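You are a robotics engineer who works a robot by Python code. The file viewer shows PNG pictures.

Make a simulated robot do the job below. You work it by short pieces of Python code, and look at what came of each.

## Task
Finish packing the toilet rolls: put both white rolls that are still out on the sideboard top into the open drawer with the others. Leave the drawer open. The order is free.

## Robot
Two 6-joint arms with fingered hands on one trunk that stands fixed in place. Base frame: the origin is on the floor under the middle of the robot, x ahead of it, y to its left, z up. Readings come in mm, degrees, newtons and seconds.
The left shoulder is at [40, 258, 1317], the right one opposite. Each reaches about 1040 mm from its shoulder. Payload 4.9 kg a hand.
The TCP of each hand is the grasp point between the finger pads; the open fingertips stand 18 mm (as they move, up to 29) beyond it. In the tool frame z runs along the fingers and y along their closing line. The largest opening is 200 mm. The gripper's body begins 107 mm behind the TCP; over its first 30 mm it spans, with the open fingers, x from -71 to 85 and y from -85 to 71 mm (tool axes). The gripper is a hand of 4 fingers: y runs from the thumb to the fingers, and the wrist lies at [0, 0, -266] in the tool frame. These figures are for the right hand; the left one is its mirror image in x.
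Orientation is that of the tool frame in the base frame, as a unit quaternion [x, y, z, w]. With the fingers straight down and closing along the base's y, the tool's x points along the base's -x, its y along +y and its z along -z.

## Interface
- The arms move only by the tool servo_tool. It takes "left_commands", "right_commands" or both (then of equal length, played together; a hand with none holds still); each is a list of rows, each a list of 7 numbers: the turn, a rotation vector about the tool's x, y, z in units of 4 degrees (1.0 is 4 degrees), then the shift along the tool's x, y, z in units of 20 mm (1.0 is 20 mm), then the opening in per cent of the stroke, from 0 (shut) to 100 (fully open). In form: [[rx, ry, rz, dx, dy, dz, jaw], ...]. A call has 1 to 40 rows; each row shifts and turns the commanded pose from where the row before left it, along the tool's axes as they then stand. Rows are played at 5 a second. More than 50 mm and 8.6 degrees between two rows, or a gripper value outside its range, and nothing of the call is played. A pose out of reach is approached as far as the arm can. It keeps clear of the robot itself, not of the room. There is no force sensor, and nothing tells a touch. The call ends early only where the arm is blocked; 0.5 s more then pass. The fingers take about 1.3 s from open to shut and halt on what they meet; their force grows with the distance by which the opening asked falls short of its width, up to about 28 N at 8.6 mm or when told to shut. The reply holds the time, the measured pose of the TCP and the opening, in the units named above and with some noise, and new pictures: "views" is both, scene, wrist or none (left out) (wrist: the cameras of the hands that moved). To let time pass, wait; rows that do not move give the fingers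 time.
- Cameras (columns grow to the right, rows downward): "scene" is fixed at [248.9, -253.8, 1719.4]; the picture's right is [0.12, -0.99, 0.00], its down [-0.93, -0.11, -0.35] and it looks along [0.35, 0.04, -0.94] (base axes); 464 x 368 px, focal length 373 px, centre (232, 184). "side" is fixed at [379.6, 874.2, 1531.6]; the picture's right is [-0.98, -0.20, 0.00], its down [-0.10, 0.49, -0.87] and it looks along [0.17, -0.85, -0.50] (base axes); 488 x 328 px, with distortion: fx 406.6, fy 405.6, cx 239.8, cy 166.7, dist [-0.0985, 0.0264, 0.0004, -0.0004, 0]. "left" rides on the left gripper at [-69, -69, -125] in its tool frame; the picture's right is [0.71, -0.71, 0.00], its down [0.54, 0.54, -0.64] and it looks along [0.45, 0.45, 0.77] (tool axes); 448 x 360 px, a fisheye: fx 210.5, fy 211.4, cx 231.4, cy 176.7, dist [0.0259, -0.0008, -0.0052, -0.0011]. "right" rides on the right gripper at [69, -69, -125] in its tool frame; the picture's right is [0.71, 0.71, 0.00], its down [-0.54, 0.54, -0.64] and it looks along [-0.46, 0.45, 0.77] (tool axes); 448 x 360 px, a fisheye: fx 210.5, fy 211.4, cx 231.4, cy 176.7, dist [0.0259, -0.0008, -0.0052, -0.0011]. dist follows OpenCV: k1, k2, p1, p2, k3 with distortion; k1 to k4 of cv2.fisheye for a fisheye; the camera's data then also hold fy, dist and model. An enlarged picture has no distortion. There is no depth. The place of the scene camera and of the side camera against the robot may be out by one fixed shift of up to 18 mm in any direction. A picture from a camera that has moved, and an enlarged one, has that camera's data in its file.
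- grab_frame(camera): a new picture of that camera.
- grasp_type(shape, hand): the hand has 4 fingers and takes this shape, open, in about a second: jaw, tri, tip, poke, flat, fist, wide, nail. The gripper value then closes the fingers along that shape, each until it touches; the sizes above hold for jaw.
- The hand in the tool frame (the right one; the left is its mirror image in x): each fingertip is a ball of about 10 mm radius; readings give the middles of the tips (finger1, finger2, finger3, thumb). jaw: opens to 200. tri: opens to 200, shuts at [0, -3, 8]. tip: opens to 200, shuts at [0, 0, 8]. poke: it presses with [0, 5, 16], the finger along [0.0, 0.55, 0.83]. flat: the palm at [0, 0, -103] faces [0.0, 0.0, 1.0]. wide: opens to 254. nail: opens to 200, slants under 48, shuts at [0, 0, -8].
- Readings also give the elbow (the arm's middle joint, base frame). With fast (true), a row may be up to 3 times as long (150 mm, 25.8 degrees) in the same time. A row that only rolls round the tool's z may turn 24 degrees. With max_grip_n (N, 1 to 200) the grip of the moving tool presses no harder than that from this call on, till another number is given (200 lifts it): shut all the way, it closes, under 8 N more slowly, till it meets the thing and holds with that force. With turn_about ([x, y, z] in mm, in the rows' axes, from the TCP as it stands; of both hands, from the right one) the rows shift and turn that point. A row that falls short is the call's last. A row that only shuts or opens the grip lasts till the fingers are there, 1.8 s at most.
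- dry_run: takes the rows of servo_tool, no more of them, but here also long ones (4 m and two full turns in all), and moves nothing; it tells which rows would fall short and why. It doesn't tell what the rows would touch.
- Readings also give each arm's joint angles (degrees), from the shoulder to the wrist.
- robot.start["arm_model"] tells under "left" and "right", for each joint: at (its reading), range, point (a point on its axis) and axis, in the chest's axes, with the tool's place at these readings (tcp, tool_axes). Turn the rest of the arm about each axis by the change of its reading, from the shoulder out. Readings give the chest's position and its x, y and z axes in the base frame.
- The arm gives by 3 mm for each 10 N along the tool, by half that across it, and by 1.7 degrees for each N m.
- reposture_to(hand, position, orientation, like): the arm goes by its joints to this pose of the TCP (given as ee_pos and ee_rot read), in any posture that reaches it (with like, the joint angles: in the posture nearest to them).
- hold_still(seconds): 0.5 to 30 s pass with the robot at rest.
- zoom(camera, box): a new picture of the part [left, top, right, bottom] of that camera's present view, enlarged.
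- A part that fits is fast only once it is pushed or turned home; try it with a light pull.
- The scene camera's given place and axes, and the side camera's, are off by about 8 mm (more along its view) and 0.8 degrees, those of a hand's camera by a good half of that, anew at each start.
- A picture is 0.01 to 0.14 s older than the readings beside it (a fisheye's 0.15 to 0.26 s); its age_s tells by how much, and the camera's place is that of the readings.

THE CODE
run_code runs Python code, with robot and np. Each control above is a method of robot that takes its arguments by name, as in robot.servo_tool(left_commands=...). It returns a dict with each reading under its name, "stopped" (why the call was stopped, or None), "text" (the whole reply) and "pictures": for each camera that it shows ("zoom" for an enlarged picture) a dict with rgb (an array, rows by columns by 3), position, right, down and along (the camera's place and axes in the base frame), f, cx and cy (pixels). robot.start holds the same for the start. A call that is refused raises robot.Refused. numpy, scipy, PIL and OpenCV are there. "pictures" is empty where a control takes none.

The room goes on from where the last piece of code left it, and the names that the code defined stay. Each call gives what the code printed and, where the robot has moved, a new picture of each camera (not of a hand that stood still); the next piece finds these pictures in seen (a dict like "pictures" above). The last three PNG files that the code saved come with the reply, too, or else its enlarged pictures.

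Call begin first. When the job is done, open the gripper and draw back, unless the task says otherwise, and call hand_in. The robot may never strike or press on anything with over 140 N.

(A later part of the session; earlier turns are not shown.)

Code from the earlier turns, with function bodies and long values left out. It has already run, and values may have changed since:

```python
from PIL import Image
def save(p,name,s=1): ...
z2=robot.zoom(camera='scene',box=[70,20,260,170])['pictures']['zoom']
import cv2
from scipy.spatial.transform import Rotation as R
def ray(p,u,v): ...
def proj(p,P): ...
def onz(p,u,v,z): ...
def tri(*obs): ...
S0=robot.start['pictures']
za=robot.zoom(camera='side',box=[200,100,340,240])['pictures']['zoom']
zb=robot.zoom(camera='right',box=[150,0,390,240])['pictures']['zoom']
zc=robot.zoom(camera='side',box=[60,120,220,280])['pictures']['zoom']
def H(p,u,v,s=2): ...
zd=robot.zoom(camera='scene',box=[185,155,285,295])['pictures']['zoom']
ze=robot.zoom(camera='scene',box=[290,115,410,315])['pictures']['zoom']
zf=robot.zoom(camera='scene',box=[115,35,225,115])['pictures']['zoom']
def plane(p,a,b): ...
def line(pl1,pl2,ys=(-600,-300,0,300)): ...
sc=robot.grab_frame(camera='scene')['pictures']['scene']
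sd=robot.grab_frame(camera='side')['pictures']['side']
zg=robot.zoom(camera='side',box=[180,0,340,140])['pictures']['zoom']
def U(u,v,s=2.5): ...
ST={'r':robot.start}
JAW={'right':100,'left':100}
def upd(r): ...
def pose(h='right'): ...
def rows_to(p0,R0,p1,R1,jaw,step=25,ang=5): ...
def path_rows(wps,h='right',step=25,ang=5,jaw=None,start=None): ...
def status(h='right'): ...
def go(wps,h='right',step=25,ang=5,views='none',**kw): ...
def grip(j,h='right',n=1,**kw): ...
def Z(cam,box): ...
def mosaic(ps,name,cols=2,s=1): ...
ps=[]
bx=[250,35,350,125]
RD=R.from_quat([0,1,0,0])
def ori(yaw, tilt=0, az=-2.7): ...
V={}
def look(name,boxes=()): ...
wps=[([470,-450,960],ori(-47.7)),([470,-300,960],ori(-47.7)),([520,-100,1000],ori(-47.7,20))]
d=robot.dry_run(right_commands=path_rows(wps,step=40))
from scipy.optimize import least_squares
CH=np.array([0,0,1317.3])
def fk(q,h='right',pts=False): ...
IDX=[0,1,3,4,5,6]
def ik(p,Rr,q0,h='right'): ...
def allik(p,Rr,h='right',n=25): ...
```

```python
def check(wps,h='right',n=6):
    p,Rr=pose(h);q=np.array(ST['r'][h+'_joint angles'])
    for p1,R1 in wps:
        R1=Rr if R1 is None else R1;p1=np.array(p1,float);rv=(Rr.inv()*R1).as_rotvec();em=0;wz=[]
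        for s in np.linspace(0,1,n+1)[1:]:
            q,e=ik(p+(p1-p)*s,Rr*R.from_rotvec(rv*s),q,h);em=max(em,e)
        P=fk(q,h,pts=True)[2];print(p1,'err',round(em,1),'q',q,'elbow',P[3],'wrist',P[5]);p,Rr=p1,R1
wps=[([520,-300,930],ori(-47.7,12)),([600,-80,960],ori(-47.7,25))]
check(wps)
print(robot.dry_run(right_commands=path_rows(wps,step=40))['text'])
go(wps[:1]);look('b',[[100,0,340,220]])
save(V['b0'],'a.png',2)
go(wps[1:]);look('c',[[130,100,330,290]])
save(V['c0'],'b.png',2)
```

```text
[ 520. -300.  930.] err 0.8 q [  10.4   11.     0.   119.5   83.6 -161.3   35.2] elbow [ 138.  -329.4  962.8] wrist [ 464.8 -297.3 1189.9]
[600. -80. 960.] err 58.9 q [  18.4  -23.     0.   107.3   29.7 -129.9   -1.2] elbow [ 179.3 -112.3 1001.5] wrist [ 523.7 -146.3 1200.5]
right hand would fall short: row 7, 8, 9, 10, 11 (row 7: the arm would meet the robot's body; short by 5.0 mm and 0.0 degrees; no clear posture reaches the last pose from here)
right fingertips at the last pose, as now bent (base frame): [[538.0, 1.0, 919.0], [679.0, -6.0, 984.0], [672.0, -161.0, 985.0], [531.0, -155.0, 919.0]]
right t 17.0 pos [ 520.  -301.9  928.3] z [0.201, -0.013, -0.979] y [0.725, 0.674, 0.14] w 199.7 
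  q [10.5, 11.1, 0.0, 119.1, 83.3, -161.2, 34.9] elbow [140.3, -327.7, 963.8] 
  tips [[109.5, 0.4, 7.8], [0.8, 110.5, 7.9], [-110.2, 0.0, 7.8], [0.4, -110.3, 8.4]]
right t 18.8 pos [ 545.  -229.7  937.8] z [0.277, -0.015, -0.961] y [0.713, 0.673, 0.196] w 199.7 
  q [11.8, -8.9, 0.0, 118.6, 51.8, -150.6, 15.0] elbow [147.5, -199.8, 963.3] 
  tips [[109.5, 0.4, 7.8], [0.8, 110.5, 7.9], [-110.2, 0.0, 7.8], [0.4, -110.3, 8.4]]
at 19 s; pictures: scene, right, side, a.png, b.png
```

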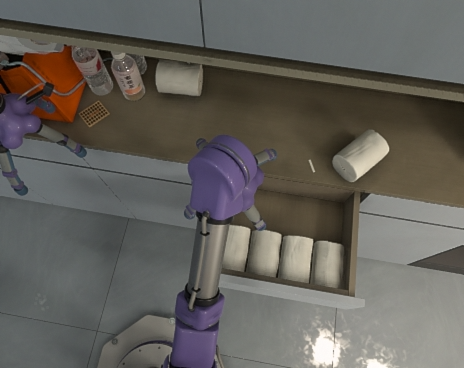

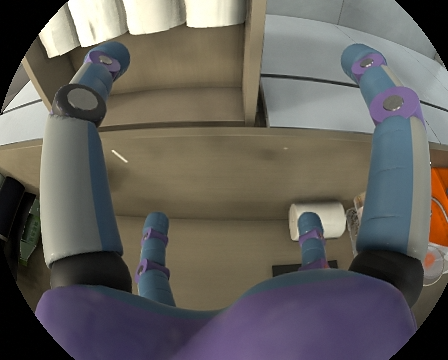

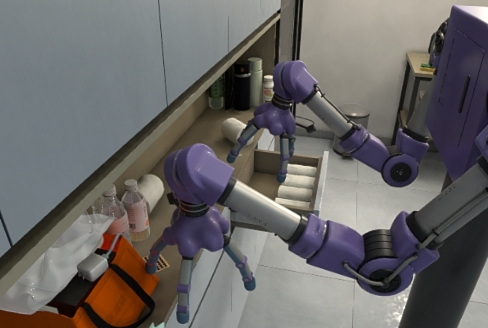

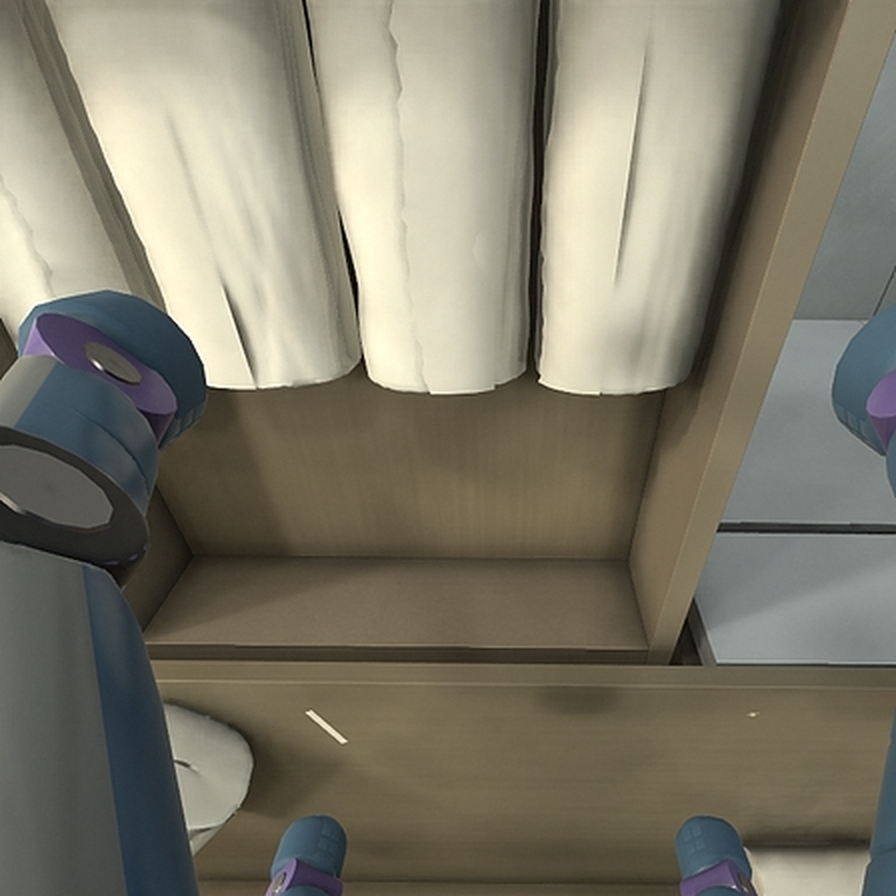

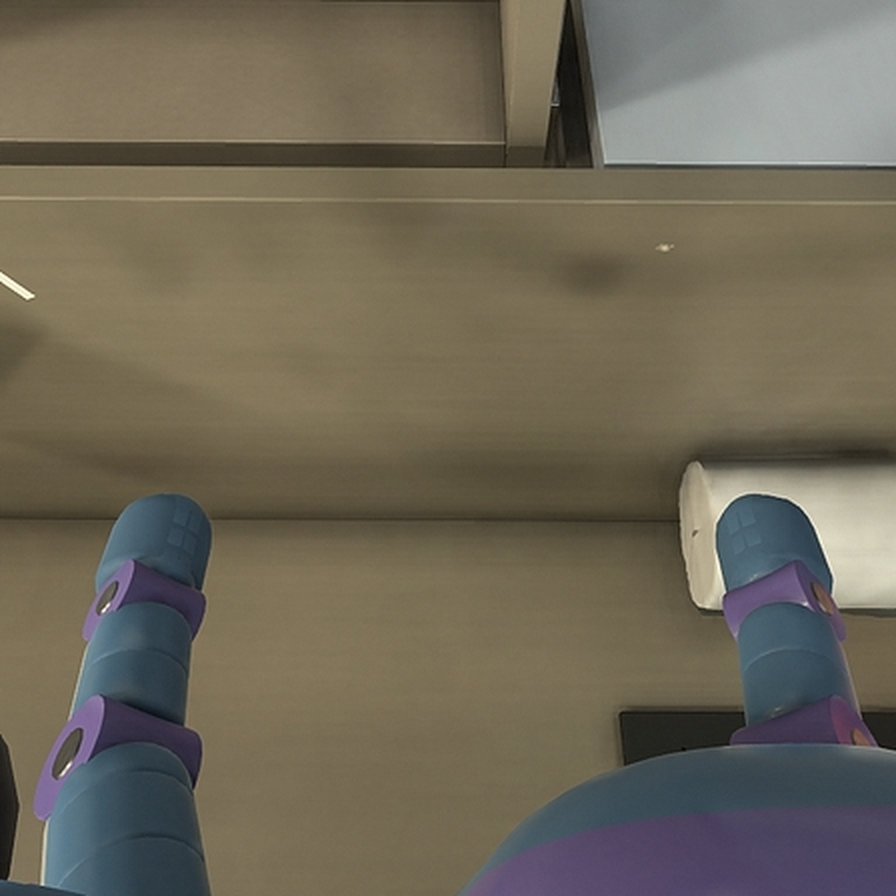

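```python
def kind(p):
    pos=np.array(p['position'])
    if np.linalg.norm(pos-S0['scene']['position'])<1: return 0
    if np.linalg.norm(pos-S0['side']['position'])<1: return 1
    return 2
def camaxes(p): return np.array([p['right'],p['down'],p['along']],float).T
TC=np.array([[.7071,.7071,0],[-.54,.54,-.643],[-.455,.455,.766]]).T
def corr(p,c,ref=None):
    k=kind(p);A=camaxes(p)
    # for hand pictures the shift is in the frame of the plain picture; zooms may have turned axes, so use ref axes
    B=A if ref is None else camaxes(ref)
    x=c[6*k:6*k+6];Rw=R.from_rotvec(B@np.radians(x[3:])).as_matrix();A2=Rw@A
    q=dict(p);q['position']=np.array(p['position'])+B@x[:3];q['right'],q['down'],q['along']=A2.T;return q
print([ (np.round(V[k]['along'],3).tolist()) for k in ('a','a0','b','b0','c','c0')],np.round(S0['right']['along'],3),np.round(zb['along'],3))
REF={id(zb):S0['right'],id(V['a0']):V['a'],id(V['b0']):V['b'],id(V['c0']):V['c']}
a0,b0,c0=V['a0'],V['b0'],V['c0']
OBS={
'stickfar':[(zb,331,752),(a0,508,801),(b0,344,742),(c0,32,297),(zd,856,26),(ze,360,165),(za,312,260)],
'sticknear':[(zb,333,724),(a0,492,771),(b0,309,712),(zd,880,90),(ze,378,210),(za,356,256)],
'speck':[(zb,580,795),(b0,753,714),(c0,665,247),(zd,321,5)],
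'Aend':[(zb,259,738),(a0,394,814),(b0,184,763),(ze,487,195),(za,372,177)],
'floorBR':[(zb,232,597),(a0,357,644),(b0,194,555),(ze,484,323),(za,411,336)],
'floorBL':[(zb,491,683),(a0,725,647),(b0,629,560),(zd,439,154),(ze,68,256)],
'backtopL':[(a0,776,718),(b0,648,649),(c0,505,144),(zd,439,86)],
'frontinR':[(zb,366,234),(a0,245,212),(ze,503,665)],
'panelR':[(zb,332,143),(a0,128,137),(za,758,240)],
'Bend':[(c0,695,533),(zf,724,417)],
}
def BA():
    names=list(OBS);X0=np.array([tri(*[H(*o) for o in OBS[n]])[0] for n in names])
    sig=np.array([12,12,14,.6,.6,.6]*2+[3,3,3,.35,.35,.35])
    def f(x):
        c=x[:18];X=x[18:].reshape(-1,3);r=list(c/sig)
        for n,P in zip(names,X):
            for o in OBS[n]:
                p,u,v=H(*o);q=corr(p,c,REF.get(id(p)));oo,d=ray(q,u,v);e=P-oo
                r+=list(np.cross(e/np.linalg.norm(e),d)/0.003)
        return np.array(r)
    s=least_squares(f,np.r_[np.zeros(18),X0.ravel()],loss='soft_l1')
    print('cost',s.cost,s.x[:18].reshape(3,6).round(2).tolist())
    return s.x[:18],dict(zip(names,s.x[18:].reshape(-1,3)))
CAL,PT=BA()
def C(p): return corr(p,CAL,REF.get(id(p)))
for n in PT: print(n,PT[n],tri(*[H(C(o[0]),o[1],o[2]) for o in OBS[n]])[1])
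```

```text
[[0.647, -0.028, -0.762], [0.647, -0.028, -0.762], [0.785, -0.038, -0.618], [0.785, -0.038, -0.618], [0.831, -0.04, -0.555], [0.831, -0.04, -0.555]] [ 0.6  0.2 -0.8] [ 0.6  0.2 -0.8]
cost 11.171835241533639 [[8.25, -2.92, 5.67, 0.27, 0.28, 0.23], [-4.85, 1.17, 1.52, -0.03, -0.29, 0.16], [-0.93, 1.54, 7.08, -0.07, -0.05, -0.37]]
stickfar [ 684.3 -421.2  818.1] [0.7, 0.8, 0.8, 0.5, 0.6, 0.2, 0.2]
sticknear [ 650.1 -433.9  819.3] [0.4, 1.1, 0.4, 0.6, 0.9, 0.5]
speck [ 664.4 -153.2  816.6] [0.4, 0.4, 0.6, 0.5]
Aend [ 653.3 -502.   854.9] [1.8, 1.3, 0.6, 1.2, 1.5]
floorBR [ 621.1 -544.2  688.8] [4.1, 1.3, 1.7, 2.5, 2.3]
floorBL [ 643.6 -214.8  677.5] [1.0, 0.9, 0.3, 0.3, 0.4]
backtopL [ 642.9 -216.1  778.2] [0.5, 0.8, 0.5, 0.9]
frontinR [ 352.9 -537.8  769.6] [1.1, 0.8, 0.8]
panelR [ 332.6 -569.4  791. ] [1.2, 1.7, 0.7]
Bend [ 868.5 -106.8  857.6] [0.2, 0.2]
at 19 s; pictures: none, as the robot has not moved
```

```python
OBS['floorBR']=OBS['floorBR'][1:]
CAL,PT=BA()
for n in PT: print(n,PT[n],tri(*[H(C(o[0]),o[1],o[2]) for o in OBS[n]])[1])
def ln(a,b,ys=(-500,-250,0)):
    return line(plane(C(a[0]),U(*a[1],a[3]),U(*a[2],a[3])),plane(C(b[0]),U(*b[1],b[3]),U(*b[2],b[3])),ys)
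print('counter top edge',ln((b0,(160,680),(890,686),2),(sc,(215,358),(975,478),2.5)))
for u,v in [(160,680),(890,686)]: print('edge',onz(C(b0),*U(u,v,2),817))
for u,v in [(10,198),(890,203),(10,518),(660,521)]: print('edge/back',onz(C(c0),*U(u,v,2),817))
print('roll ends in drawer: ',tri(H(C(a0),642,522),H(C(b0),430,393),H(C(zd),652,400)), tri(H(C(b0),258,389),H(C(zd),808,429)))
for u,v in [(390,516),(510,520),(642,522),(770,523)]: print(onz(C(a0),*U(u,v,2),756))
print('shelf lower edge\n',ln((sc,(0,87),(1160,254),2.5),(sd,(0,742),(700,42),2.5)))
print('door lower edge\n',ln((sc,(0,46),(1160,209),2.5),(sd,(30,616),(700,23),2.5)))
zA=Z('scene',[320,120,400,190]);save(zA,'a.png',2)
```

```text
cost 8.238333571743201 [[8.01, -3.31, 6.59, 0.33, 0.35, 0.29], [-4.86, 0.91, 1.41, -0.05, -0.34, 0.18], [-1.29, 1.93, 8.64, -0.12, -0.11, -0.29]]
stickfar [ 685.7 -422.   817.7] [0.4, 0.6, 0.9, 0.4, 0.6, 0.1, 0.3]
sticknear [ 651.5 -434.6  818.9] [0.4, 0.9, 0.5, 0.6, 0.9, 0.7]
speck [ 666.4 -153.9  816.2] [0.2, 0.4, 0.5, 0.5]
Aend [ 654.4 -502.6  854.5] [1.7, 1.3, 0.6, 1.2, 1.3]
floorBR [ 624.7 -547.8  683.2] [1.4, 0.8, 0.9, 0.8]
floorBL [ 645.6 -215.6  677.1] [0.7, 0.7, 0.2, 0.2, 0.4]
backtopL [ 645.  -216.7  777.3] [0.4, 0.8, 0.4, 0.9]
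frontinR [ 354.5 -537.7  770. ] [0.7, 0.8, 0.7]
panelR [ 334.2 -569.1  791.1] [1.0, 1.4, 0.6]
Bend [ 870.3 -107.9  857.5] [0.2, 0.2]
counter top edge [[ 633.2 -500.   806.5]
 [ 648.4 -250.   803.6]
 [ 663.5    0.   800.8]]
edge [ 621.2 -514.8  817. ]
edge [642. -82. 817.]
edge/back [ 627.6 -400.6  817. ]
edge/back [644.4 -75.6 817. ]
edge/back [ 930.3 -561.2  817. ]
edge/back [ 952.9 -108.7  817. ]
roll ends in drawer:  (array([ 497.8, -339.3,  757.8]), [1.2, 0.6, 0.7]) (array([ 491. , -416.9,  760.6]), [0.4, 0.4])
[ 489.6 -493.6  756. ]
[ 495.1 -420.1  756. ]
[ 499.7 -338.8  756. ]
[ 503.7 -259.8  756. ]
shelf lower edge
 [[ 626.9 -500.  1216.8]
 [ 646.7 -250.  1209.5]
 [ 666.5    0.  1202.2]]
door lower edge
 [[ 641.8 -500.  1239.7]
 [ 657.7 -250.  1237.5]
 [ 673.5    0.  1235.3]]
at 19 s; pictures: a.png
```

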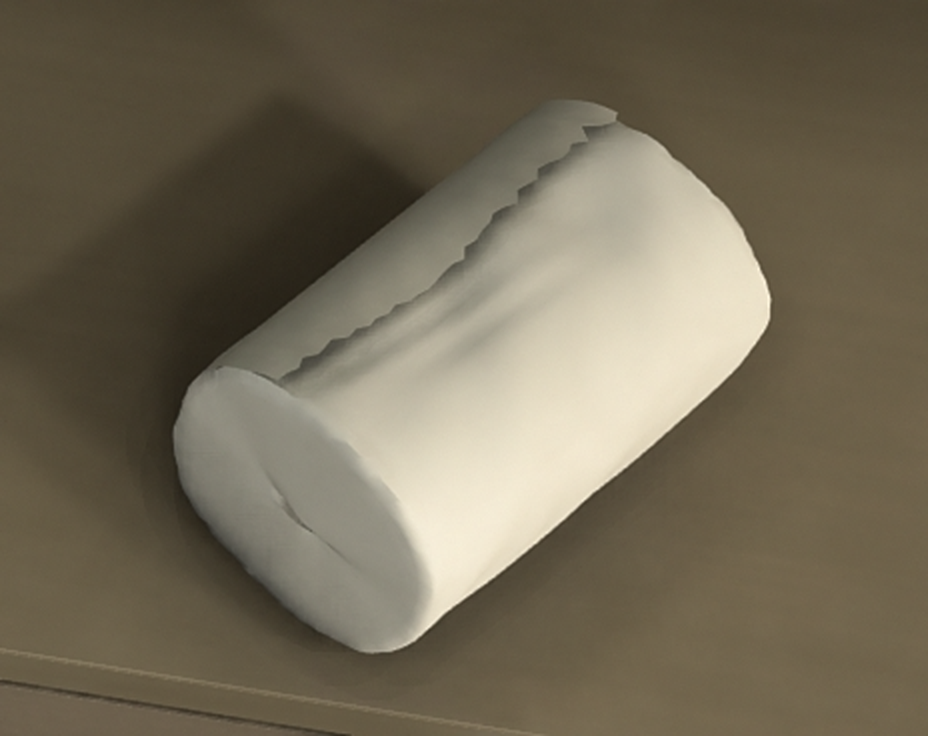

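```python
from scipy.spatial import ConvexHull
def cylpts(c,yaw,r,L,pitch=0,rz=None,n=48):
    a=np.array([np.cos(np.radians(yaw))*np.cos(np.radians(pitch)),np.sin(np.radians(yaw))*np.cos(np.radians(pitch)),np.sin(np.radians(pitch))])
    b=np.cross([0,0,1],a);b/=np.linalg.norm(b);w=np.cross(a,b);t=np.linspace(0,2*np.pi,n,endpoint=False);rz=rz or r
    ring=np.outer(np.cos(t),b)*r+np.outer(np.sin(t),w)*rz
    return np.vstack([c-a*L/2+ring,c+a*L/2+ring])
def sdist(P2,pts):
    eq=ConvexHull(P2).equations;return (pts@eq[:,:2].T+eq[:,2]).max(1)
def fitcyl(obs,x0):
    def f(x):
        P=cylpts(x[:3],x[3],x[4],x[5]);r=[]
        for p,pts in obs:
            q=C(p);uv=(np.array(pts,float)+.5)/2-.5;r+=list(sdist(proj(q,P),uv)/q['f']*np.linalg.norm(x[:3]-q['position']))
        return np.array(r)
    s=least_squares(f,np.array(x0,float),diff_step=1e-4);print(s.x,'rms',np.sqrt(np.mean(s.fun**2)).round(1));return s.x
def overlay(p,polys,s=2,pts=()):
    q=C(p);im=cv2.resize(p['rgb'],None,fx=s,fy=s,interpolation=cv2.INTER_CUBIC).copy()
    for P in polys:
        cv2.polylines(im,[np.round((proj(q,P)+.5)*s-.5).astype(np.int32)],True,(255,0,0),1,cv2.LINE_AA)
    for P in pts:
        u=np.round((proj(q,P)[0]+.5)*s-.5).astype(int);cv2.circle(im,(int(u[0]),int(u[1])),4,(0,255,0),-1)
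    return {'rgb':im}
cA=fitcyl([(zA,[(174,430),(190,385),(300,302),(420,205),(540,106),(575,100),(650,138),(720,200),(771,300),(735,370),(600,490),(450,612),(380,653),(300,625),(215,530)]),
 (za,[(261,130),(268,103),(305,84),(360,108),(400,135),(411,170),(400,202),(355,220),(300,192),(265,160)]),
 (zb,[(117,770),(125,740),(180,714),(243,689),(272,722),(282,770),(270,790),(210,810),(150,826),(125,805)])],[695,-545,858,-45,41,118])
cB=fitcyl([(zf,[(343,385),(352,300),(372,245),(372,512),(350,460),(540,528),(714,545),(735,480),(740,380),(735,290)]),
 (c0,[(697,461),(682,490),(681,540),(698,607),(850,458),(860,608)]),
 (zc,[(500,226),(535,219),(570,232),(592,270),(585,305),(555,350)])],[872,-45,858,87,41,118])
def rings(x): P=cylpts(x[:3],x[3],x[4],x[5]);return [P[:48],P[48:]]
mosaic([overlay(zA,rings(cA),1.3),overlay(za,rings(cA),1.3),overlay(zf,rings(cB),1.3),overlay(c0,rings(cB),1.3)],'a.png')
```

```text
[ 692.1 -542.   857.3  -44.3   41.   113.2] rms 1.3
[871.3 -50.3 858.   90.5  42.9 112.9] rms 0.9
at 19 s; pictures: a.png
```

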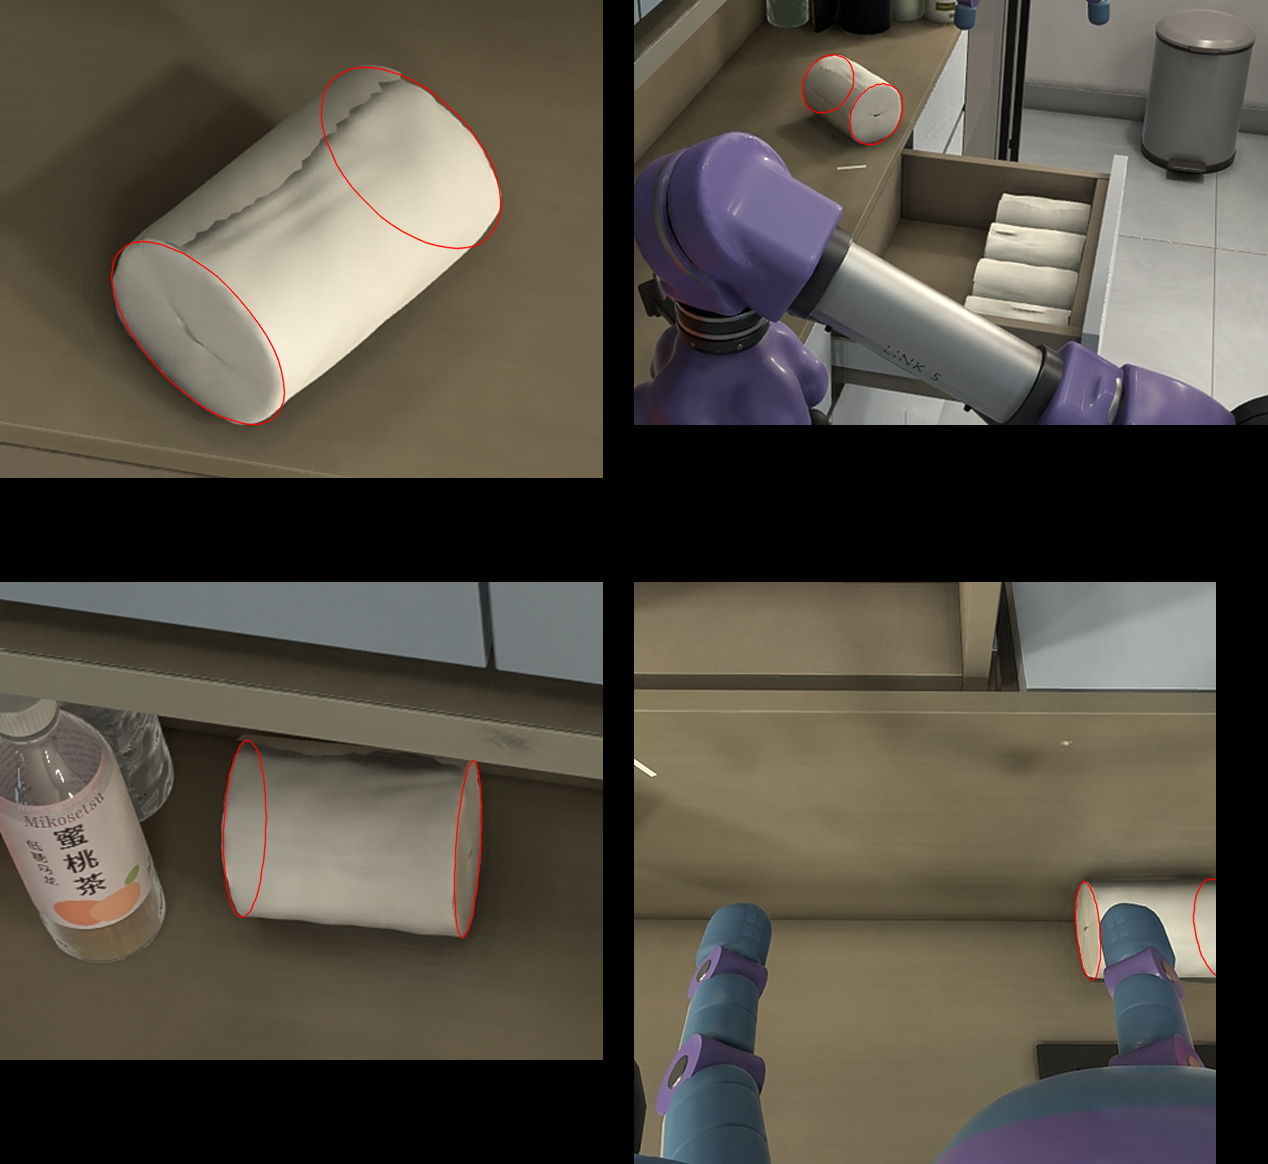

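```python
def finger(rt,zt=8,base=(56,-107),Ls=(62,42,26),k=.75):
    def f(x):
        a=[x[0],x[0]-x[1],x[0]-x[1]*(1+k)];P=[np.array(base,float)]
        for L,t in zip(Ls,a): P.append(P[-1]+L*np.array([np.sin(t),np.cos(t)]))
        return np.array(P)
    s=least_squares(lambda x:f(x)[-1]-[rt,zt],[.6,.6]);return f(s.x)
def handpts(p,Rr,rt):
    F=finger(rt);return [p+Rr.apply(np.c_[F[:,0]*dx,F[:,0]*dy,F[:,1]]) for dx,dy in [(1,0),(0,1),(-1,0),(0,-1)]]
def ball(p,c,r):
    q=C(p);d=c-q['position'];d/=np.linalg.norm(d);a=np.cross(d,[.3,.2,1]);a/=np.linalg.norm(a);b=np.cross(d,a);t=np.linspace(0,2*np.pi,24)
    return c+r*(np.outer(np.cos(t),a)+np.outer(np.sin(t),b))
def handov(p,s=2,extra=()):
    pp,Rr=pose();rt=np.mean([np.hypot(*t[:2]) for t in ST['r']['right_fingertips']]);hp=handpts(pp,Rr,rt)
    return overlay(p,[ball(p,c,10) for F in hp for c in F[1:]]+list(extra),s)
go([([500,-330,920],ori(-47.7,15))]);grip(63,n=3);upd(robot.hold_still(seconds=.5))
print(finger(72))
h1=Z('side',[235,85,335,185]);h2=Z('scene',[225,150,345,260]);h3=robot.grab_frame(camera='right')['pictures']['right']
mosaic([handov(h1)],'a.png',1);mosaic([handov(h2)],'b.png',1);mosaic([handov(h3)],'c.png',1)
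```

```text
right t 20.8 pos [ 503.2 -331.1  920.8] z [0.256, -0.014, -0.966] y [0.719, 0.671, 0.181] w 199.7 
  q [4.4, 22.5, 0.0, 123.3, 78.9, -143.0, 26.6] elbow [100.7, -400.7, 976.3] 
  tips [[109.5, 0.4, 7.8], [0.8, 110.5, 7.9], [-110.2, 0.0, 7.8], [0.4, -110.3, 8.4]]
w 125.4 [[72.2, 0.2, 8.1], [-0.3, 71.8, 9.2], [-72.1, 0.4, 8.3], [-0.2, -73.1, 7.5]]
[[  56.  -107. ]
 [  90.3  -55.4]
 [  86.6  -13.5]
 [  72.     8. ]]
at 24 s; pictures: scene, right, side, a.png, b.png, c.png
```

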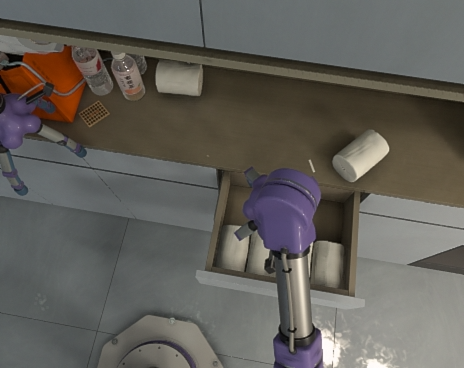

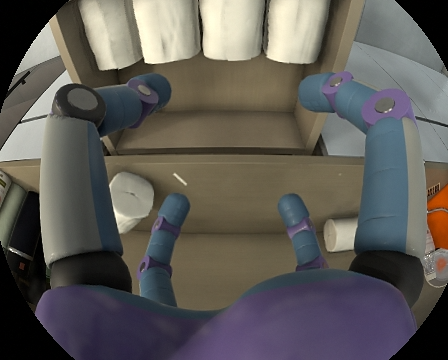

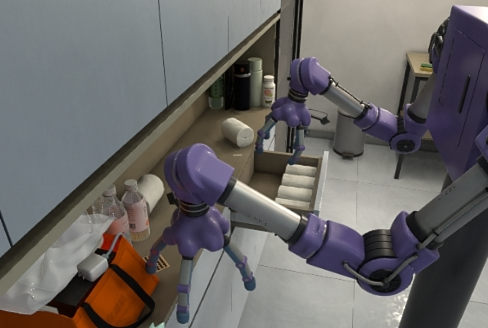

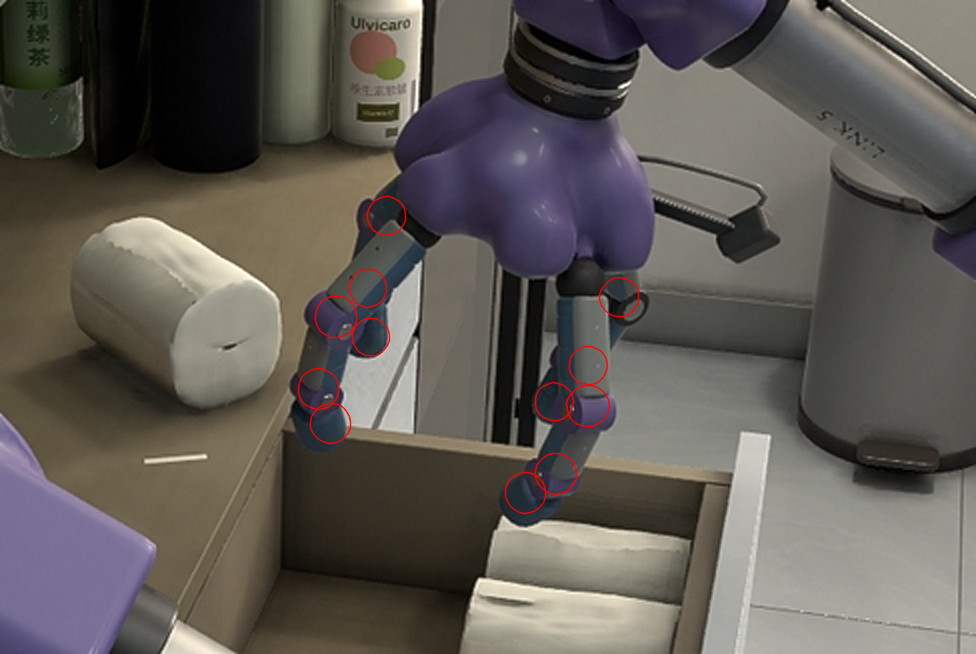

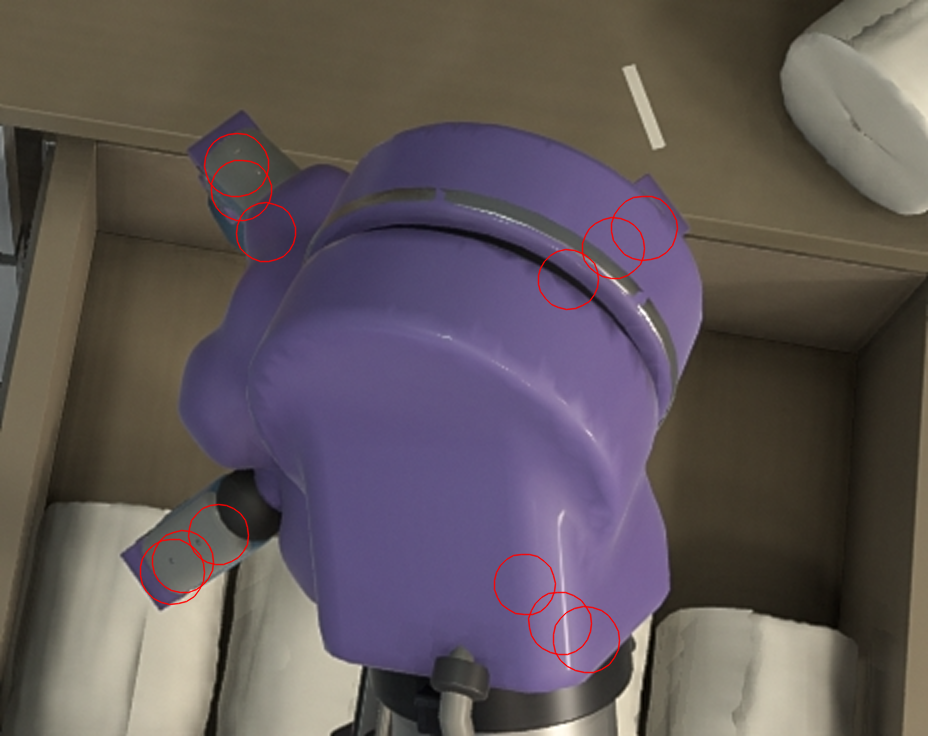

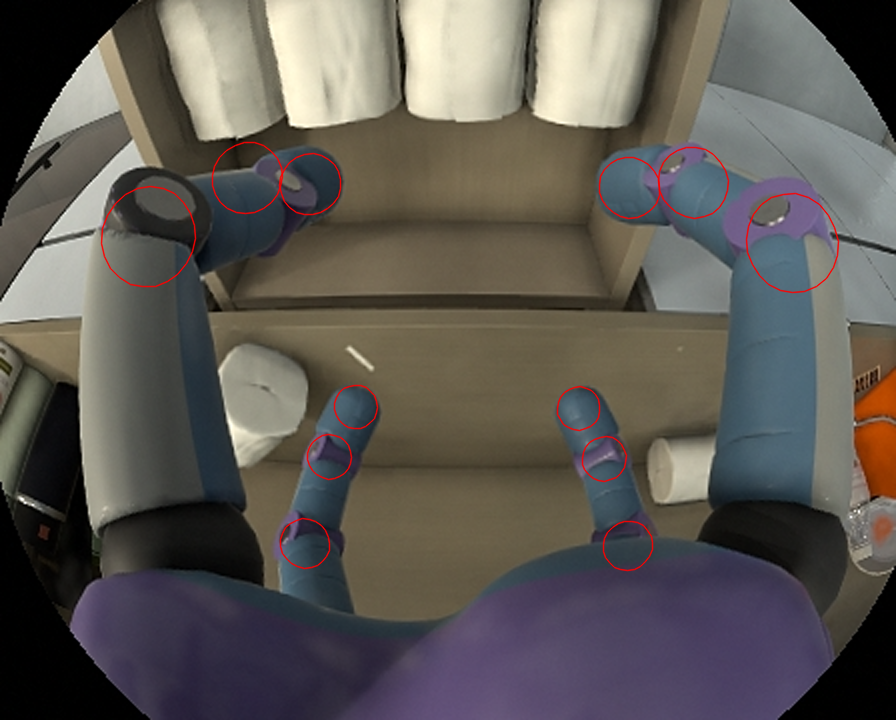

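```python
AZ=-3.0
nn=np.array([np.cos(np.radians(AZ)),np.sin(np.radians(AZ)),0]);tt=np.array([-nn[1],nn[0],0]);zz=np.array([0,0,1.])
O=np.array([645,-216,0.])  # back-left inner corner of drawer
def W(a,b,z): return O+a*nn+b*tt+z*zz
def L(P): P=np.array(P)-O;return np.stack([P@nn,P@tt,P[...,2]],-1)
for n in PT: print(n,L(PT[n]))
for u,v in [(330,490),(441,490),(452,490),(573,490),(579,490),(712,480)]: print('nb side',L(onz(C(a0),*U(u,v,2),722)))
for u,v in [(360,355),(363,355),(528,365),(538,365),(695,365)]: print('nb side',L(onz(C(b0),*U(u,v,2),722)))
for u,v in [(390,516),(510,520),(642,522),(770,523)]: print('nb end',L(onz(C(a0),*U(u,v,2),759)))
for u,v in [(10,198),(890,203)]: print('edge',L(onz(C(c0),*U(u,v,2),817)))
for u,v in [(165,585),(255,510),(268,310)]: print('bottle',onz(C(zf),*U(u,v,2),820))
print('cap',tri((C(z2),119,82),H(C(zc),457,253)))
print('white bottle foot',onz(C(zg),*U(520,505,2),817),'black',onz(C(zg),*U(402,520,2),817))
```

```text
stickfar [  51.4 -203.6  817.7]
sticknear [  18.  -218.   818.9]
speck [ 18.1  63.1 816.2]
Aend [  24.4 -285.7  854.5]
floorBR [  -2.9 -332.4  683.2]
floorBL [  0.5   0.5 677.1]
backtopL [  0.1  -0.7 777.3]
frontinR [-273.3 -336.5  770. ]
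panelR [-291.9 -368.9  791.1]
Bend [219.3 119.7 857.5]
nb side [-145.3 -327.8  722. ]
nb side [-146.  -254.9  722. ]
nb side [-146.1 -247.7  722. ]
nb side [-146.9 -168.3  722. ]
nb side [-146.9 -164.4  722. ]
nb side [-154.   -79.3  722. ]
nb side [-145.1 -168.6  722. ]
nb side [-145.1 -167.1  722. ]
nb side [-141.7  -84.6  722. ]
nb side [-141.8  -79.5  722. ]
nb side [-142.6   -0.5  722. ]
nb end [-141.7 -285.   759. ]
nb end [-140.1 -212.   759. ]
nb end [-139.7 -131.3  759. ]
nb end [-139.9  -53.   759. ]
edge [  -7.7 -185.3  817. ]
edge [ -8.  140.2 817. ]
bottle [809.8  73.3 820. ]
bottle [842.1  49.4 820. ]
bottle [922.7  60.8 820. ]
cap (array([835.6,  76.8, 985.9]), [1.5, 1.5])
white bottle foot [ 627.7 -930.9  817. ] black [ 740.6 -866.7  817. ]
at 24 s; pictures: none, as the robot has not moved
```

```python
FC={}
def fsph(rt):
    k=round(rt,1)
    if k not in FC:
        F=finger(k);pts=[];rad=[]
        rr=[12,14,13,11]
        for i in range(3):
            for s in np.linspace(0,1,6): pts.append(F[i]*(1-s)+F[i+1]*s);rad.append(rr[i]*(1-s)+rr[i+1]*s)
        pts=np.array(pts);FC[k]=(np.vstack([np.c_[pts[:,0]*dx,pts[:,0]*dy,pts[:,1]] for dx,dy in [(1,0),(0,1),(-1,0),(0,-1)]]),np.tile(rad,4))
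    return FC[k]
def box(P,lo,hi):
    d=np.maximum(np.array(lo)-P,P-np.array(hi));return np.linalg.norm(np.maximum(d,0),axis=1)+np.minimum(d.max(1),0)
def envd(P):
    out={'back':box(P,[0,-350,600],[15,16,778]),'top':box(P,[-8,-900,800],[310,900,817]),
     'side':np.minimum(box(P,[-280,0,600],[15,16,778]),box(P,[-280,-349,600],[15,-333,778]))}
    ds=[]
    for b in (-42,-125,-208,-291):
        dr=np.hypot(P[:,1]-b,P[:,2]-719)-41;da=P[:,0]+140
        ds.append(np.hypot(np.maximum(dr,0),np.maximum(da,0))+np.minimum(np.maximum(dr,da),0))
    out['nb']=np.min(ds,0);return out
def clear(a,b,zc,tilt,h,dr=4):
    # roll centre (a,b,zc), tips' plane h above the roll axis
    rt=np.sqrt(51**2-h*h)*np.sqrt(2)+dr;Rr=ori(-45,tilt,0);S,rad=fsph(rt)
    tcp=np.array([a,b,zc])-Rr.apply([0,0,h+8]);P=tcp+Rr.apply(S)
    return {k:round(float((v-rad).min()),1) for k,v in envd(P).items()}
for h in (12,18,24):
  for drop in (0,10,20,30):
    for b in (-84,-125,-208,-250):
        best=max(((min(clear(a,b,720+drop,t,h).values()),a,t) for a in range(-95,-55,2) for t in range(-4,28,4)))
        print(h,drop,b,best,end=' | ')
    print()
```

```text
12 0 -84 (-7.7, -57, 16) | 12 0 -125 (-7.7, -57, 16) | 12 0 -208 (-7.7, -57, 16) | 12 0 -250 (-7.7, -57, 16) | 
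12 10 -84 (-6.1, -61, 16) | 12 10 -125 (-6.2, -61, 16) | 12 10 -208 (-6.2, -61, 16) | 12 10 -250 (-6.1, -61, 16) | 
12 20 -84 (-5.8, -71, 8) | 12 20 -125 (-4.3, -77, 4) | 12 20 -208 (-4.3, -77, 4) | 12 20 -250 (-5.8, -71, 8) | 
12 30 -84 (-3.6, -71, 12) | 12 30 -125 (3.8, -95, -4) | 12 30 -208 (3.8, -95, -4) | 12 30 -250 (-3.6, -71, 12) | 
18 0 -84 (-6.3, -63, 12) | 18 0 -125 (-6.3, -63, 12) | 18 0 -208 (-6.3, -63, 12) | 18 0 -250 (-6.3, -63, 12) | 
18 10 -84 (-5.3, -57, 20) | 18 10 -125 (-4.7, -81, 0) | 18 10 -208 (-4.7, -81, 0) | 18 10 -250 (-5.3, -57, 20) | 
18 20 -84 (-3.8, -77, 4) | 18 20 -125 (1.5, -93, -4) | 18 20 -208 (1.5, -93, -4) | 18 20 -250 (-3.8, -77, 4) | 
18 30 -84 (1.2, -93, -4) | 18 30 -125 (6.8, -91, 0) | 18 30 -208 (6.8, -91, 0) | 18 30 -250 (1.2, -93, -4) | 
24 0 -84 (-4.5, -57, 16) | 24 0 -125 (-4.0, -63, 12) | 24 0 -208 (-4.0, -63, 12) | 24 0 -250 (-4.5, -57, 16) | 
24 10 -84 (-2.9, -61, 16) | 24 10 -125 (0.3, -91, -4) | 24 10 -208 (0.3, -91, -4) | 24 10 -250 (-2.9, -61, 16) | 
24 20 -84 (0.1, -73, 8) | 24 20 -125 (5.2, -89, 0) | 24 20 -208 (5.2, -89, 0) | 24 20 -250 (0.1, -73, 8) | 
24 30 -84 (6.6, -95, -4) | 24 30 -125 (12.3, -95, 0) | 24 30 -208 (12.3, -95, 0) | 24 30 -250 (6.6, -95, -4) |
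at 24 s; pictures: none, as the robot has not moved
```

```python
def shelf_clear(q):
    P=fk(q,pts=True)[2];seg=np.array([P[3]*(1-s)+P[5]*s for s in np.linspace(0,1,12)])
    return round(float((box(L(seg),[-8,-1500,1203],[400,1500,2500])).min()-70),1)
def check(wps,h='right',n=6,start=None):
    p,Rr=pose(h);q=np.array(ST['r'][h+'_joint angles'])
    for p1,R1 in wps:
        R1=Rr if R1 is None else R1;p1=np.array(p1,float);rv=(Rr.inv()*R1).as_rotvec();em=0;sc_=1e3
        for s in np.linspace(0,1,n+1)[1:]:
            q,e=ik(p+(p1-p)*s,Rr*R.from_rotvec(rv*s),q,h);em=max(em,e);sc_=min(sc_,shelf_clear(q))
        P=fk(q,h,pts=True)[2];print(p1,'err',round(em,1),'shelf',sc_,'q',q,'elbow',P[3],'wrist',P[5]);p,Rr=p1,R1
    rows=path_rows(wps,h,step=45,ang=8)
    if len(rows)<=40: print(robot.dry_run(**{h+'_commands':rows})['text'].split('\n')[0])
print('wrist in zg',(proj(C(zg),np.array([[487,-553.3,1287],[487,-553.3,1357],[557,-553.3,1287]]))+.5)*2)
hgt=20
azA=cA[3]+90;RA=ori(azA-45,35,azA);zA_=RA.apply([0,0,1]);TA=cA[:3]-(hgt+8)*zA_
dA=np.array([np.cos(np.radians(azA)),np.sin(np.radians(azA)),0])
wA=[([500,-600,925],RA),(TA-90*dA+[0,0,28],RA),(TA-25*dA+[0,0,25],RA),(TA,RA)]
check(wA)
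```

```text
wrist in zg [[654.5 101.6]
 [660.8  -1.5]
 [559.3  98.7]]
[ 500. -600.  925.] err 34.2 shelf 118.8 q [ -25.5   90.     0.    81.7  148.8  -61.5 -104.8] elbow [  69.5 -631.3 1303.2] wrist [ 420.7 -721.2 1135.9]
[ 618.1 -618.   908.2] err 59.6 shelf 95.0 q [ -40.   108.2    0.    83.8  164.   -37.5 -118.1] elbow [ 140.2 -612.6 1385.6] wrist [ 455.5 -684.4 1151.6]
[ 663.4 -571.4  905.2] err 82.9 shelf 69.2 q [ -43.2  117.3    0.    89.2  164.   -26.8 -115.1] elbow [ 181.  -589.8 1419.6] wrist [ 482.8 -624.1 1160.7]
[ 680.9 -553.5  880.2] err 101.6 shelf 65.6 q [ -47.1  123.     0.    91.   164.   -19.8 -114. ] elbow [ 211.2 -571.1 1431.7] wrist [ 492.6 -592.6 1149.3]
right hand would fall short: row 3, 4, 5, 6, 7 (row 3: the arm can't take that pose from this posture; short by 17.0 mm and 3.0 degrees; another posture of the arm reaches the last pose)
at 24 s; pictures: scene, side
```

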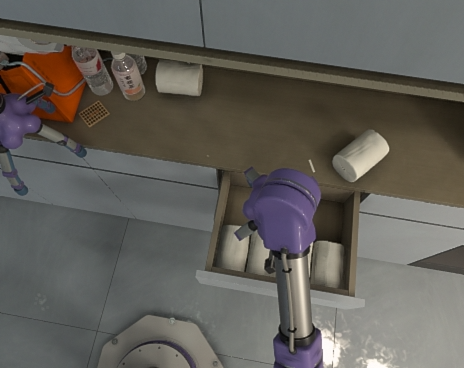

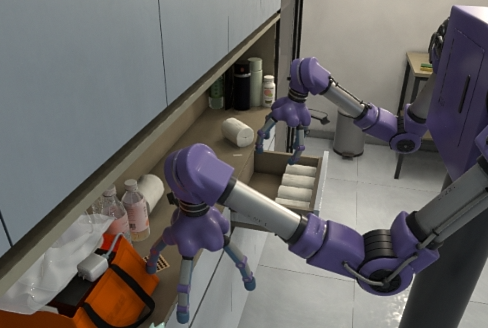

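```python
q0=np.array(ST['r']['right_joint angles'])
for t in (10,15,20,25,30,35):
    RA=ori(azA-45,t,azA);TA=cA[:3]-(hgt+8)*RA.apply([0,0,1])
    for nm,P in (('grasp',TA),('pre',TA-70*dA+[0,0,35])):
        q,e=ik(P,RA,[39,32,0,56,75,-112,-71]);Pp=fk(q,pts=True)[2]
        print(t,nm,round(e,1),q,'shelf',shelf_clear(q),'wrist L',L(Pp[5]),'elbow',Pp[3])
```

```text
10 grasp 0.0 [  42.6   30.5    0.    54.6   71.2 -118.2  -67. ] shelf -13.5 wrist L [  30.4 -361.4 1146.5] elbow [ 281.7 -447.8 1103. ]
10 pre 0.0 [  36.8   39.5    0.    63.2   84.5 -124.6  -62.5] shelf -47.2 wrist L [ -15.8 -414.1 1181.5] elbow [ 238.7 -495.7 1106.6]
15 grasp 0.0 [  39.9   33.1    0.    56.6   76.5 -114.5  -69. ] shelf -8.0 wrist L [  13.9 -380.3 1141. ] elbow [ 265.5 -461.9 1098.3]
15 pre 0.0 [  34.    42.4    0.    64.2   89.1 -119.3  -65.4] shelf -33.7 wrist L [ -32.3 -432.9 1176. ] elbow [ 221.4 -509.9 1107.4]
20 grasp 0.0 [  37.2   35.5    0.    57.9   81.6 -110.3  -71.7] shelf -0.3 wrist L [  -2.2 -398.6 1133.3] elbow [ 249.6 -475.  1095.1]
20 pre 0.0 [  31.2   45.2    0.    64.7   93.7 -113.7  -69. ] shelf -16.7 wrist L [ -48.4 -451.2 1168.3] elbow [ 204.4 -522.8 1109.2]
25 grasp 0.0 [  34.6   37.8    0.    58.6   86.6 -105.7  -75. ] shelf 10.2 wrist L [ -17.8 -416.4 1123.4] elbow [ 234.3 -486.9 1093.1]
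25 pre 0.0 [  28.4   47.7    0.    64.8   98.3 -108.   -73. ] shelf 1.6 wrist L [ -64.  -469.  1158.4] elbow [ 188.4 -534.  1111.8]
30 grasp 0.0 [  32.1   39.8    0.    58.8   91.6 -101.1  -78.8] shelf 24.7 wrist L [ -32.8 -433.5 1111.6] elbow [ 220.1 -497.2 1092. ]
30 pre 0.0 [  25.7   49.8    0.    64.4  103.2 -102.6  -77.5] shelf 20.7 wrist L [ -79.  -486.1 1146.6] elbow [ 173.8 -543.3 1114.5]
35 grasp 0.0 [ 29.9  41.6   0.   58.3  96.7 -96.7 -83.2] shelf 42.2 wrist L [ -47.1 -449.7 1097.8] elbow [ 207.5 -505.7 1091.4]
35 pre 0.0 [ 23.1  51.6   0.   63.5 108.3 -97.7 -82.5] shelf 40.4 wrist L [ -93.2 -502.4 1132.8] elbow [ 161.2 -550.6 1117. ]
at 24 s; pictures: none, as the robot has not moved
```

```python
RA=ori(azA-45,33,azA);zA_=RA.apply([0,0,1]);TA=cA[:3]-(hgt+8)*zA_
wA=[([510,-590,920],ori(azA-45,12,azA)),([560,-630,912],ori(azA-45,22,azA)),(TA-90*dA+[0,0,28],RA),(TA-25*dA+[0,0,25],RA),(TA,RA)]
check(wA)
def handclear_cyl(wps,cyl,rt,start=None):
    p,Rr=start or pose();S,rad=fsph(rt);S=np.vstack([S,[[0,0,-135],[69,-69,-125]]]);rad=np.r_[rad,75,25]
    a=np.array([np.cos(np.radians(cyl[3])),np.sin(np.radians(cyl[3])),0])
    for p1,R1 in wps:
        R1=Rr if R1 is None else R1;p1=np.array(p1,float);rv=(Rr.inv()*R1).as_rotvec();m=1e3;mt=1e3
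        for s in np.linspace(0,1,15):
            P=p+(p1-p)*s+(Rr*R.from_rotvec(rv*s)).apply(S);D=P-cyl[:3];ax=D@a
            dr=np.linalg.norm(D-np.outer(ax,a),axis=1)-cyl[4];da=np.abs(ax)-cyl[5]/2
            m=min(m,(np.hypot(np.maximum(dr,0),np.maximum(da,0))+np.minimum(np.maximum(dr,da),0)-rad).min())
            mt=min(mt,min((v-rad).min() for v in envd(L(P)).values()))
        print('  roll',round(m,1),'furniture',round(mt,1));p,Rr=p1,R1
handclear_cyl(wA,cA,88)
```

```text
[ 510. -590.  920.] err 0.0 shelf 75.6 q [  0.   69.7   0.   91.4 108.3 -98.5 -59.9] elbow [  72.8 -608.1 1187.6] wrist [ 471.4 -629.6 1179.9]
[ 560. -630.  912.] err 0.0 shelf 58.9 q [ 11.7  60.8   0.   75.  108.5 -99.6 -73.7] elbow [ 109.1 -584.  1145.9] wrist [ 490.5 -701.3 1158.3]
[ 618.6 -617.4  908.8] err 0.0 shelf 47.1 q [ 21.9  52.9   0.   63.4 108.3 -98.1 -82.8] elbow [ 154.4 -555.7 1120.5] wrist [ 517.6 -721.  1131.6]
[ 664.  -570.8  905.8] err 0.0 shelf 19.6 q [  28.6   45.     0.    62.1   99.7 -100.4  -79.1] elbow [ 194.9 -522.2 1101.4] wrist [ 562.9 -674.5 1128.6]
[ 681.4 -552.9  880.8] err 0.0 shelf 21.7 q [ 30.7  40.9   0.   58.6  94.7 -98.4 -81.4] elbow [ 212.3 -502.5 1091.6] wrist [ 580.4 -656.6 1103.6]
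every row is in reach
  roll 45.1 furniture 98.8
  roll 66.0 furniture 67.2
  roll 40.9 furniture 40.2
  roll 24.8 furniture 37.2
  roll 14.0 furniture 12.2
at 24 s; pictures: scene, side
```

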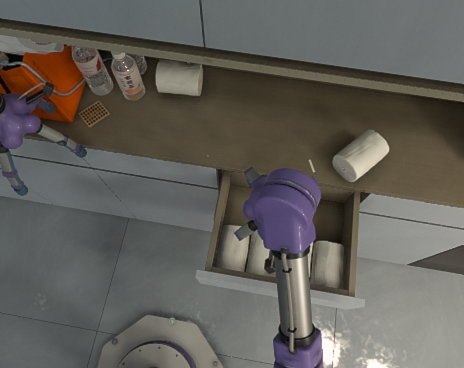

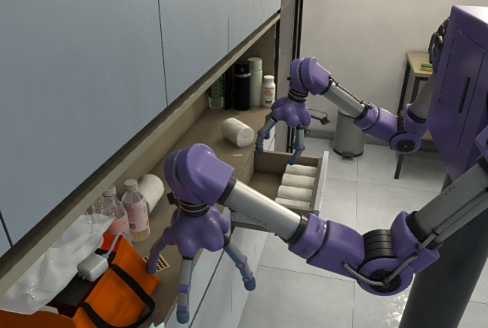

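```python
grip(78)
go(wA[:3],step=22,ang=4)
upd(robot.hold_still(seconds=.5))
h1=Z('side',[190,10,340,160]);h2=Z('right',[140,110,320,270])
REF[id(h2)]=h2
mosaic([handov(h1,2,rings(cA))],'a.png',1);mosaic([overlay(h2,rings(cA),2)],'b.png',1)
```

```text
w 153.0 [[87.3, 0.4, 7.0], [0.5, 87.3, 8.8], [-87.5, 0.0, 7.9], [0.4, -87.7, 8.1]]
right t 28.8 pos [ 620.  -614.4  911.7] z [0.38, 0.393, -0.837] y [-0.099, 0.917, 0.386] w 153.1 
  q [21.9, 52.9, 0.0, 63.9, 108.5, -98.3, -82.5] elbow [153.6, -555.6, 1119.4] 
  tips [[87.6, 0.6, 8.5], [0.5, 87.3, 8.8], [-88.4, 0.0, 8.5], [0.4, -87.7, 8.1]]
at 29 s; pictures: scene, right, side, a.png, b.png
```

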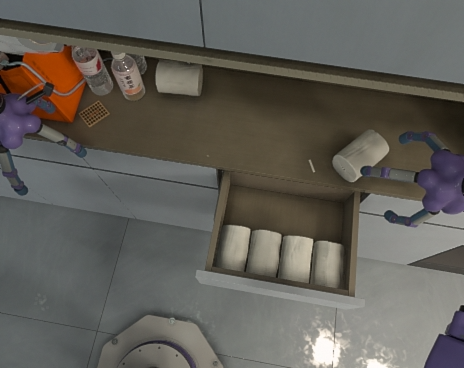

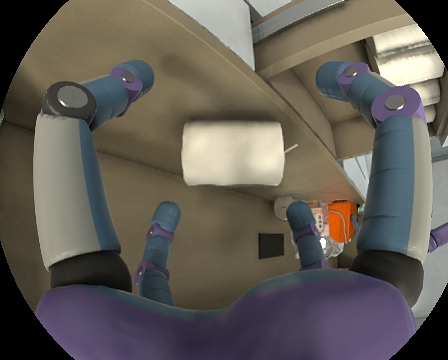

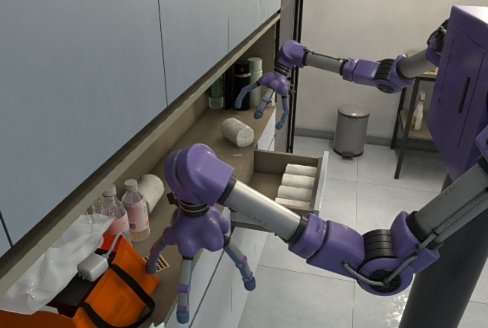

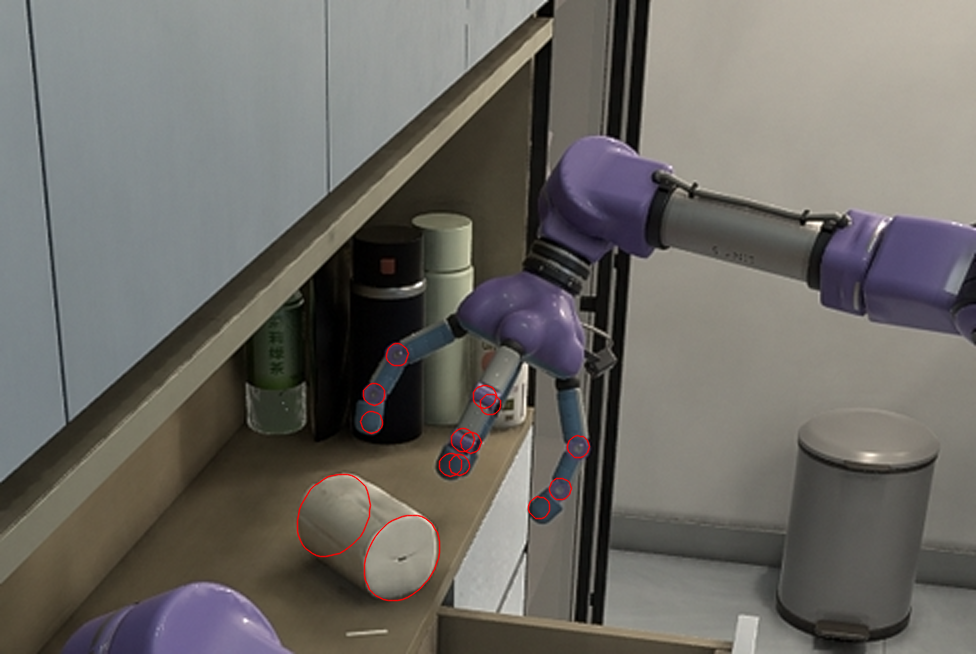

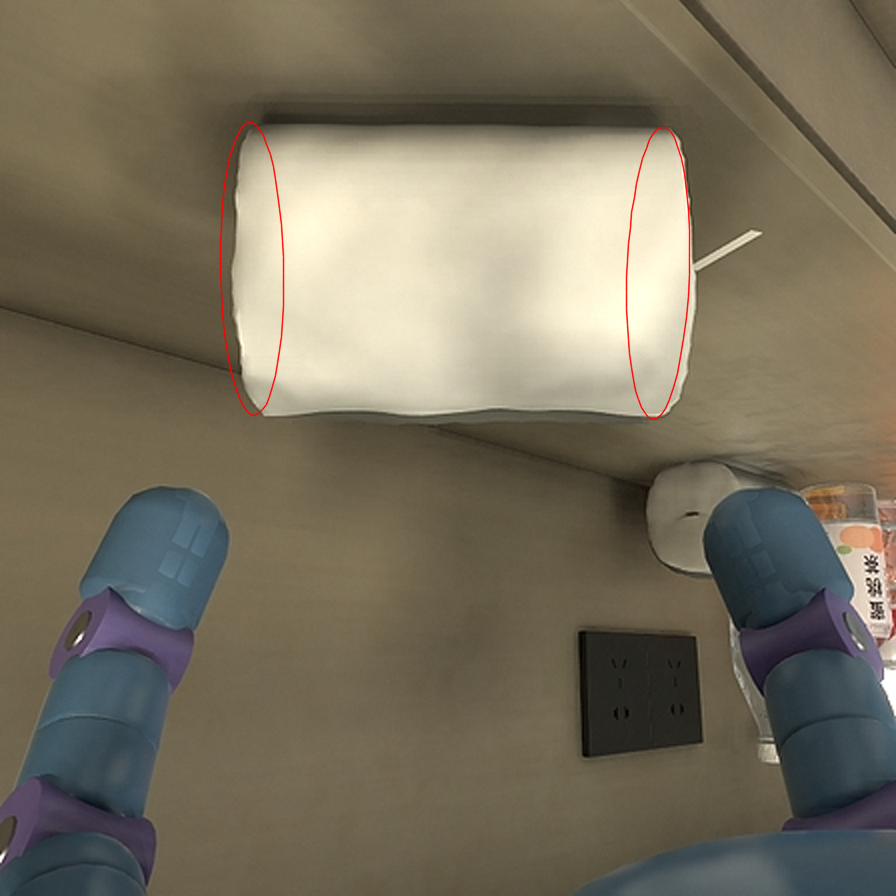

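```python
cA[:3]+=2.0*np.array([-0.716,0.698,0]);TA=cA[:3]-(hgt+8)*zA_
go([(TA-25*dA+[0,0,25],RA),(TA,RA)],step=12,ang=4)
def settle(T,Rr):
    upd(robot.hold_still(seconds=.5));p,Rc=pose()
    if np.linalg.norm(T-p)>1.2: go([(T,Rr)]);upd(robot.hold_still(seconds=.5))
    print('err',pose()[0]-T)
settle(TA,RA)
h1=Z('side',[190,30,320,160]);h2=robot.grab_frame(camera='right')['pictures']['right']
mosaic([handov(h1,2,rings(cA))],'a.png',1);mosaic([overlay(h2,rings(cA),2)],'b.png',1)
```

```text
right t 31.5 pos [ 679.2 -553.7  880.4] z [0.376, 0.391, -0.84] y [-0.088, 0.918, 0.388] w 153.1 
  q [30.5, 41.1, 0.0, 58.7, 94.8, -98.6, -81.0] elbow [212.3, -503.6, 1090.7] 
  tips [[87.6, 0.6, 8.5], [0.5, 87.3, 8.8], [-88.4, 0.0, 8.5], [0.4, -87.7, 8.1]]
right t 32.6 pos [ 679.8 -551.1  879.7] z [0.382, 0.393, -0.837] y [-0.099, 0.917, 0.386] w 153.1 
  q [30.2, 41.0, 0.0, 59.2, 94.9, -98.3, -81.5] elbow [210.7, -504.8, 1090.8] 
  tips [[87.6, 0.6, 8.5], [0.5, 87.3, 8.8], [-88.4, 0.0, 8.5], [0.4, -87.7, 8.1]]
err [ 0.1  0.6 -1.2]
at 33 s; pictures: scene, right, side, a.png, b.png
```

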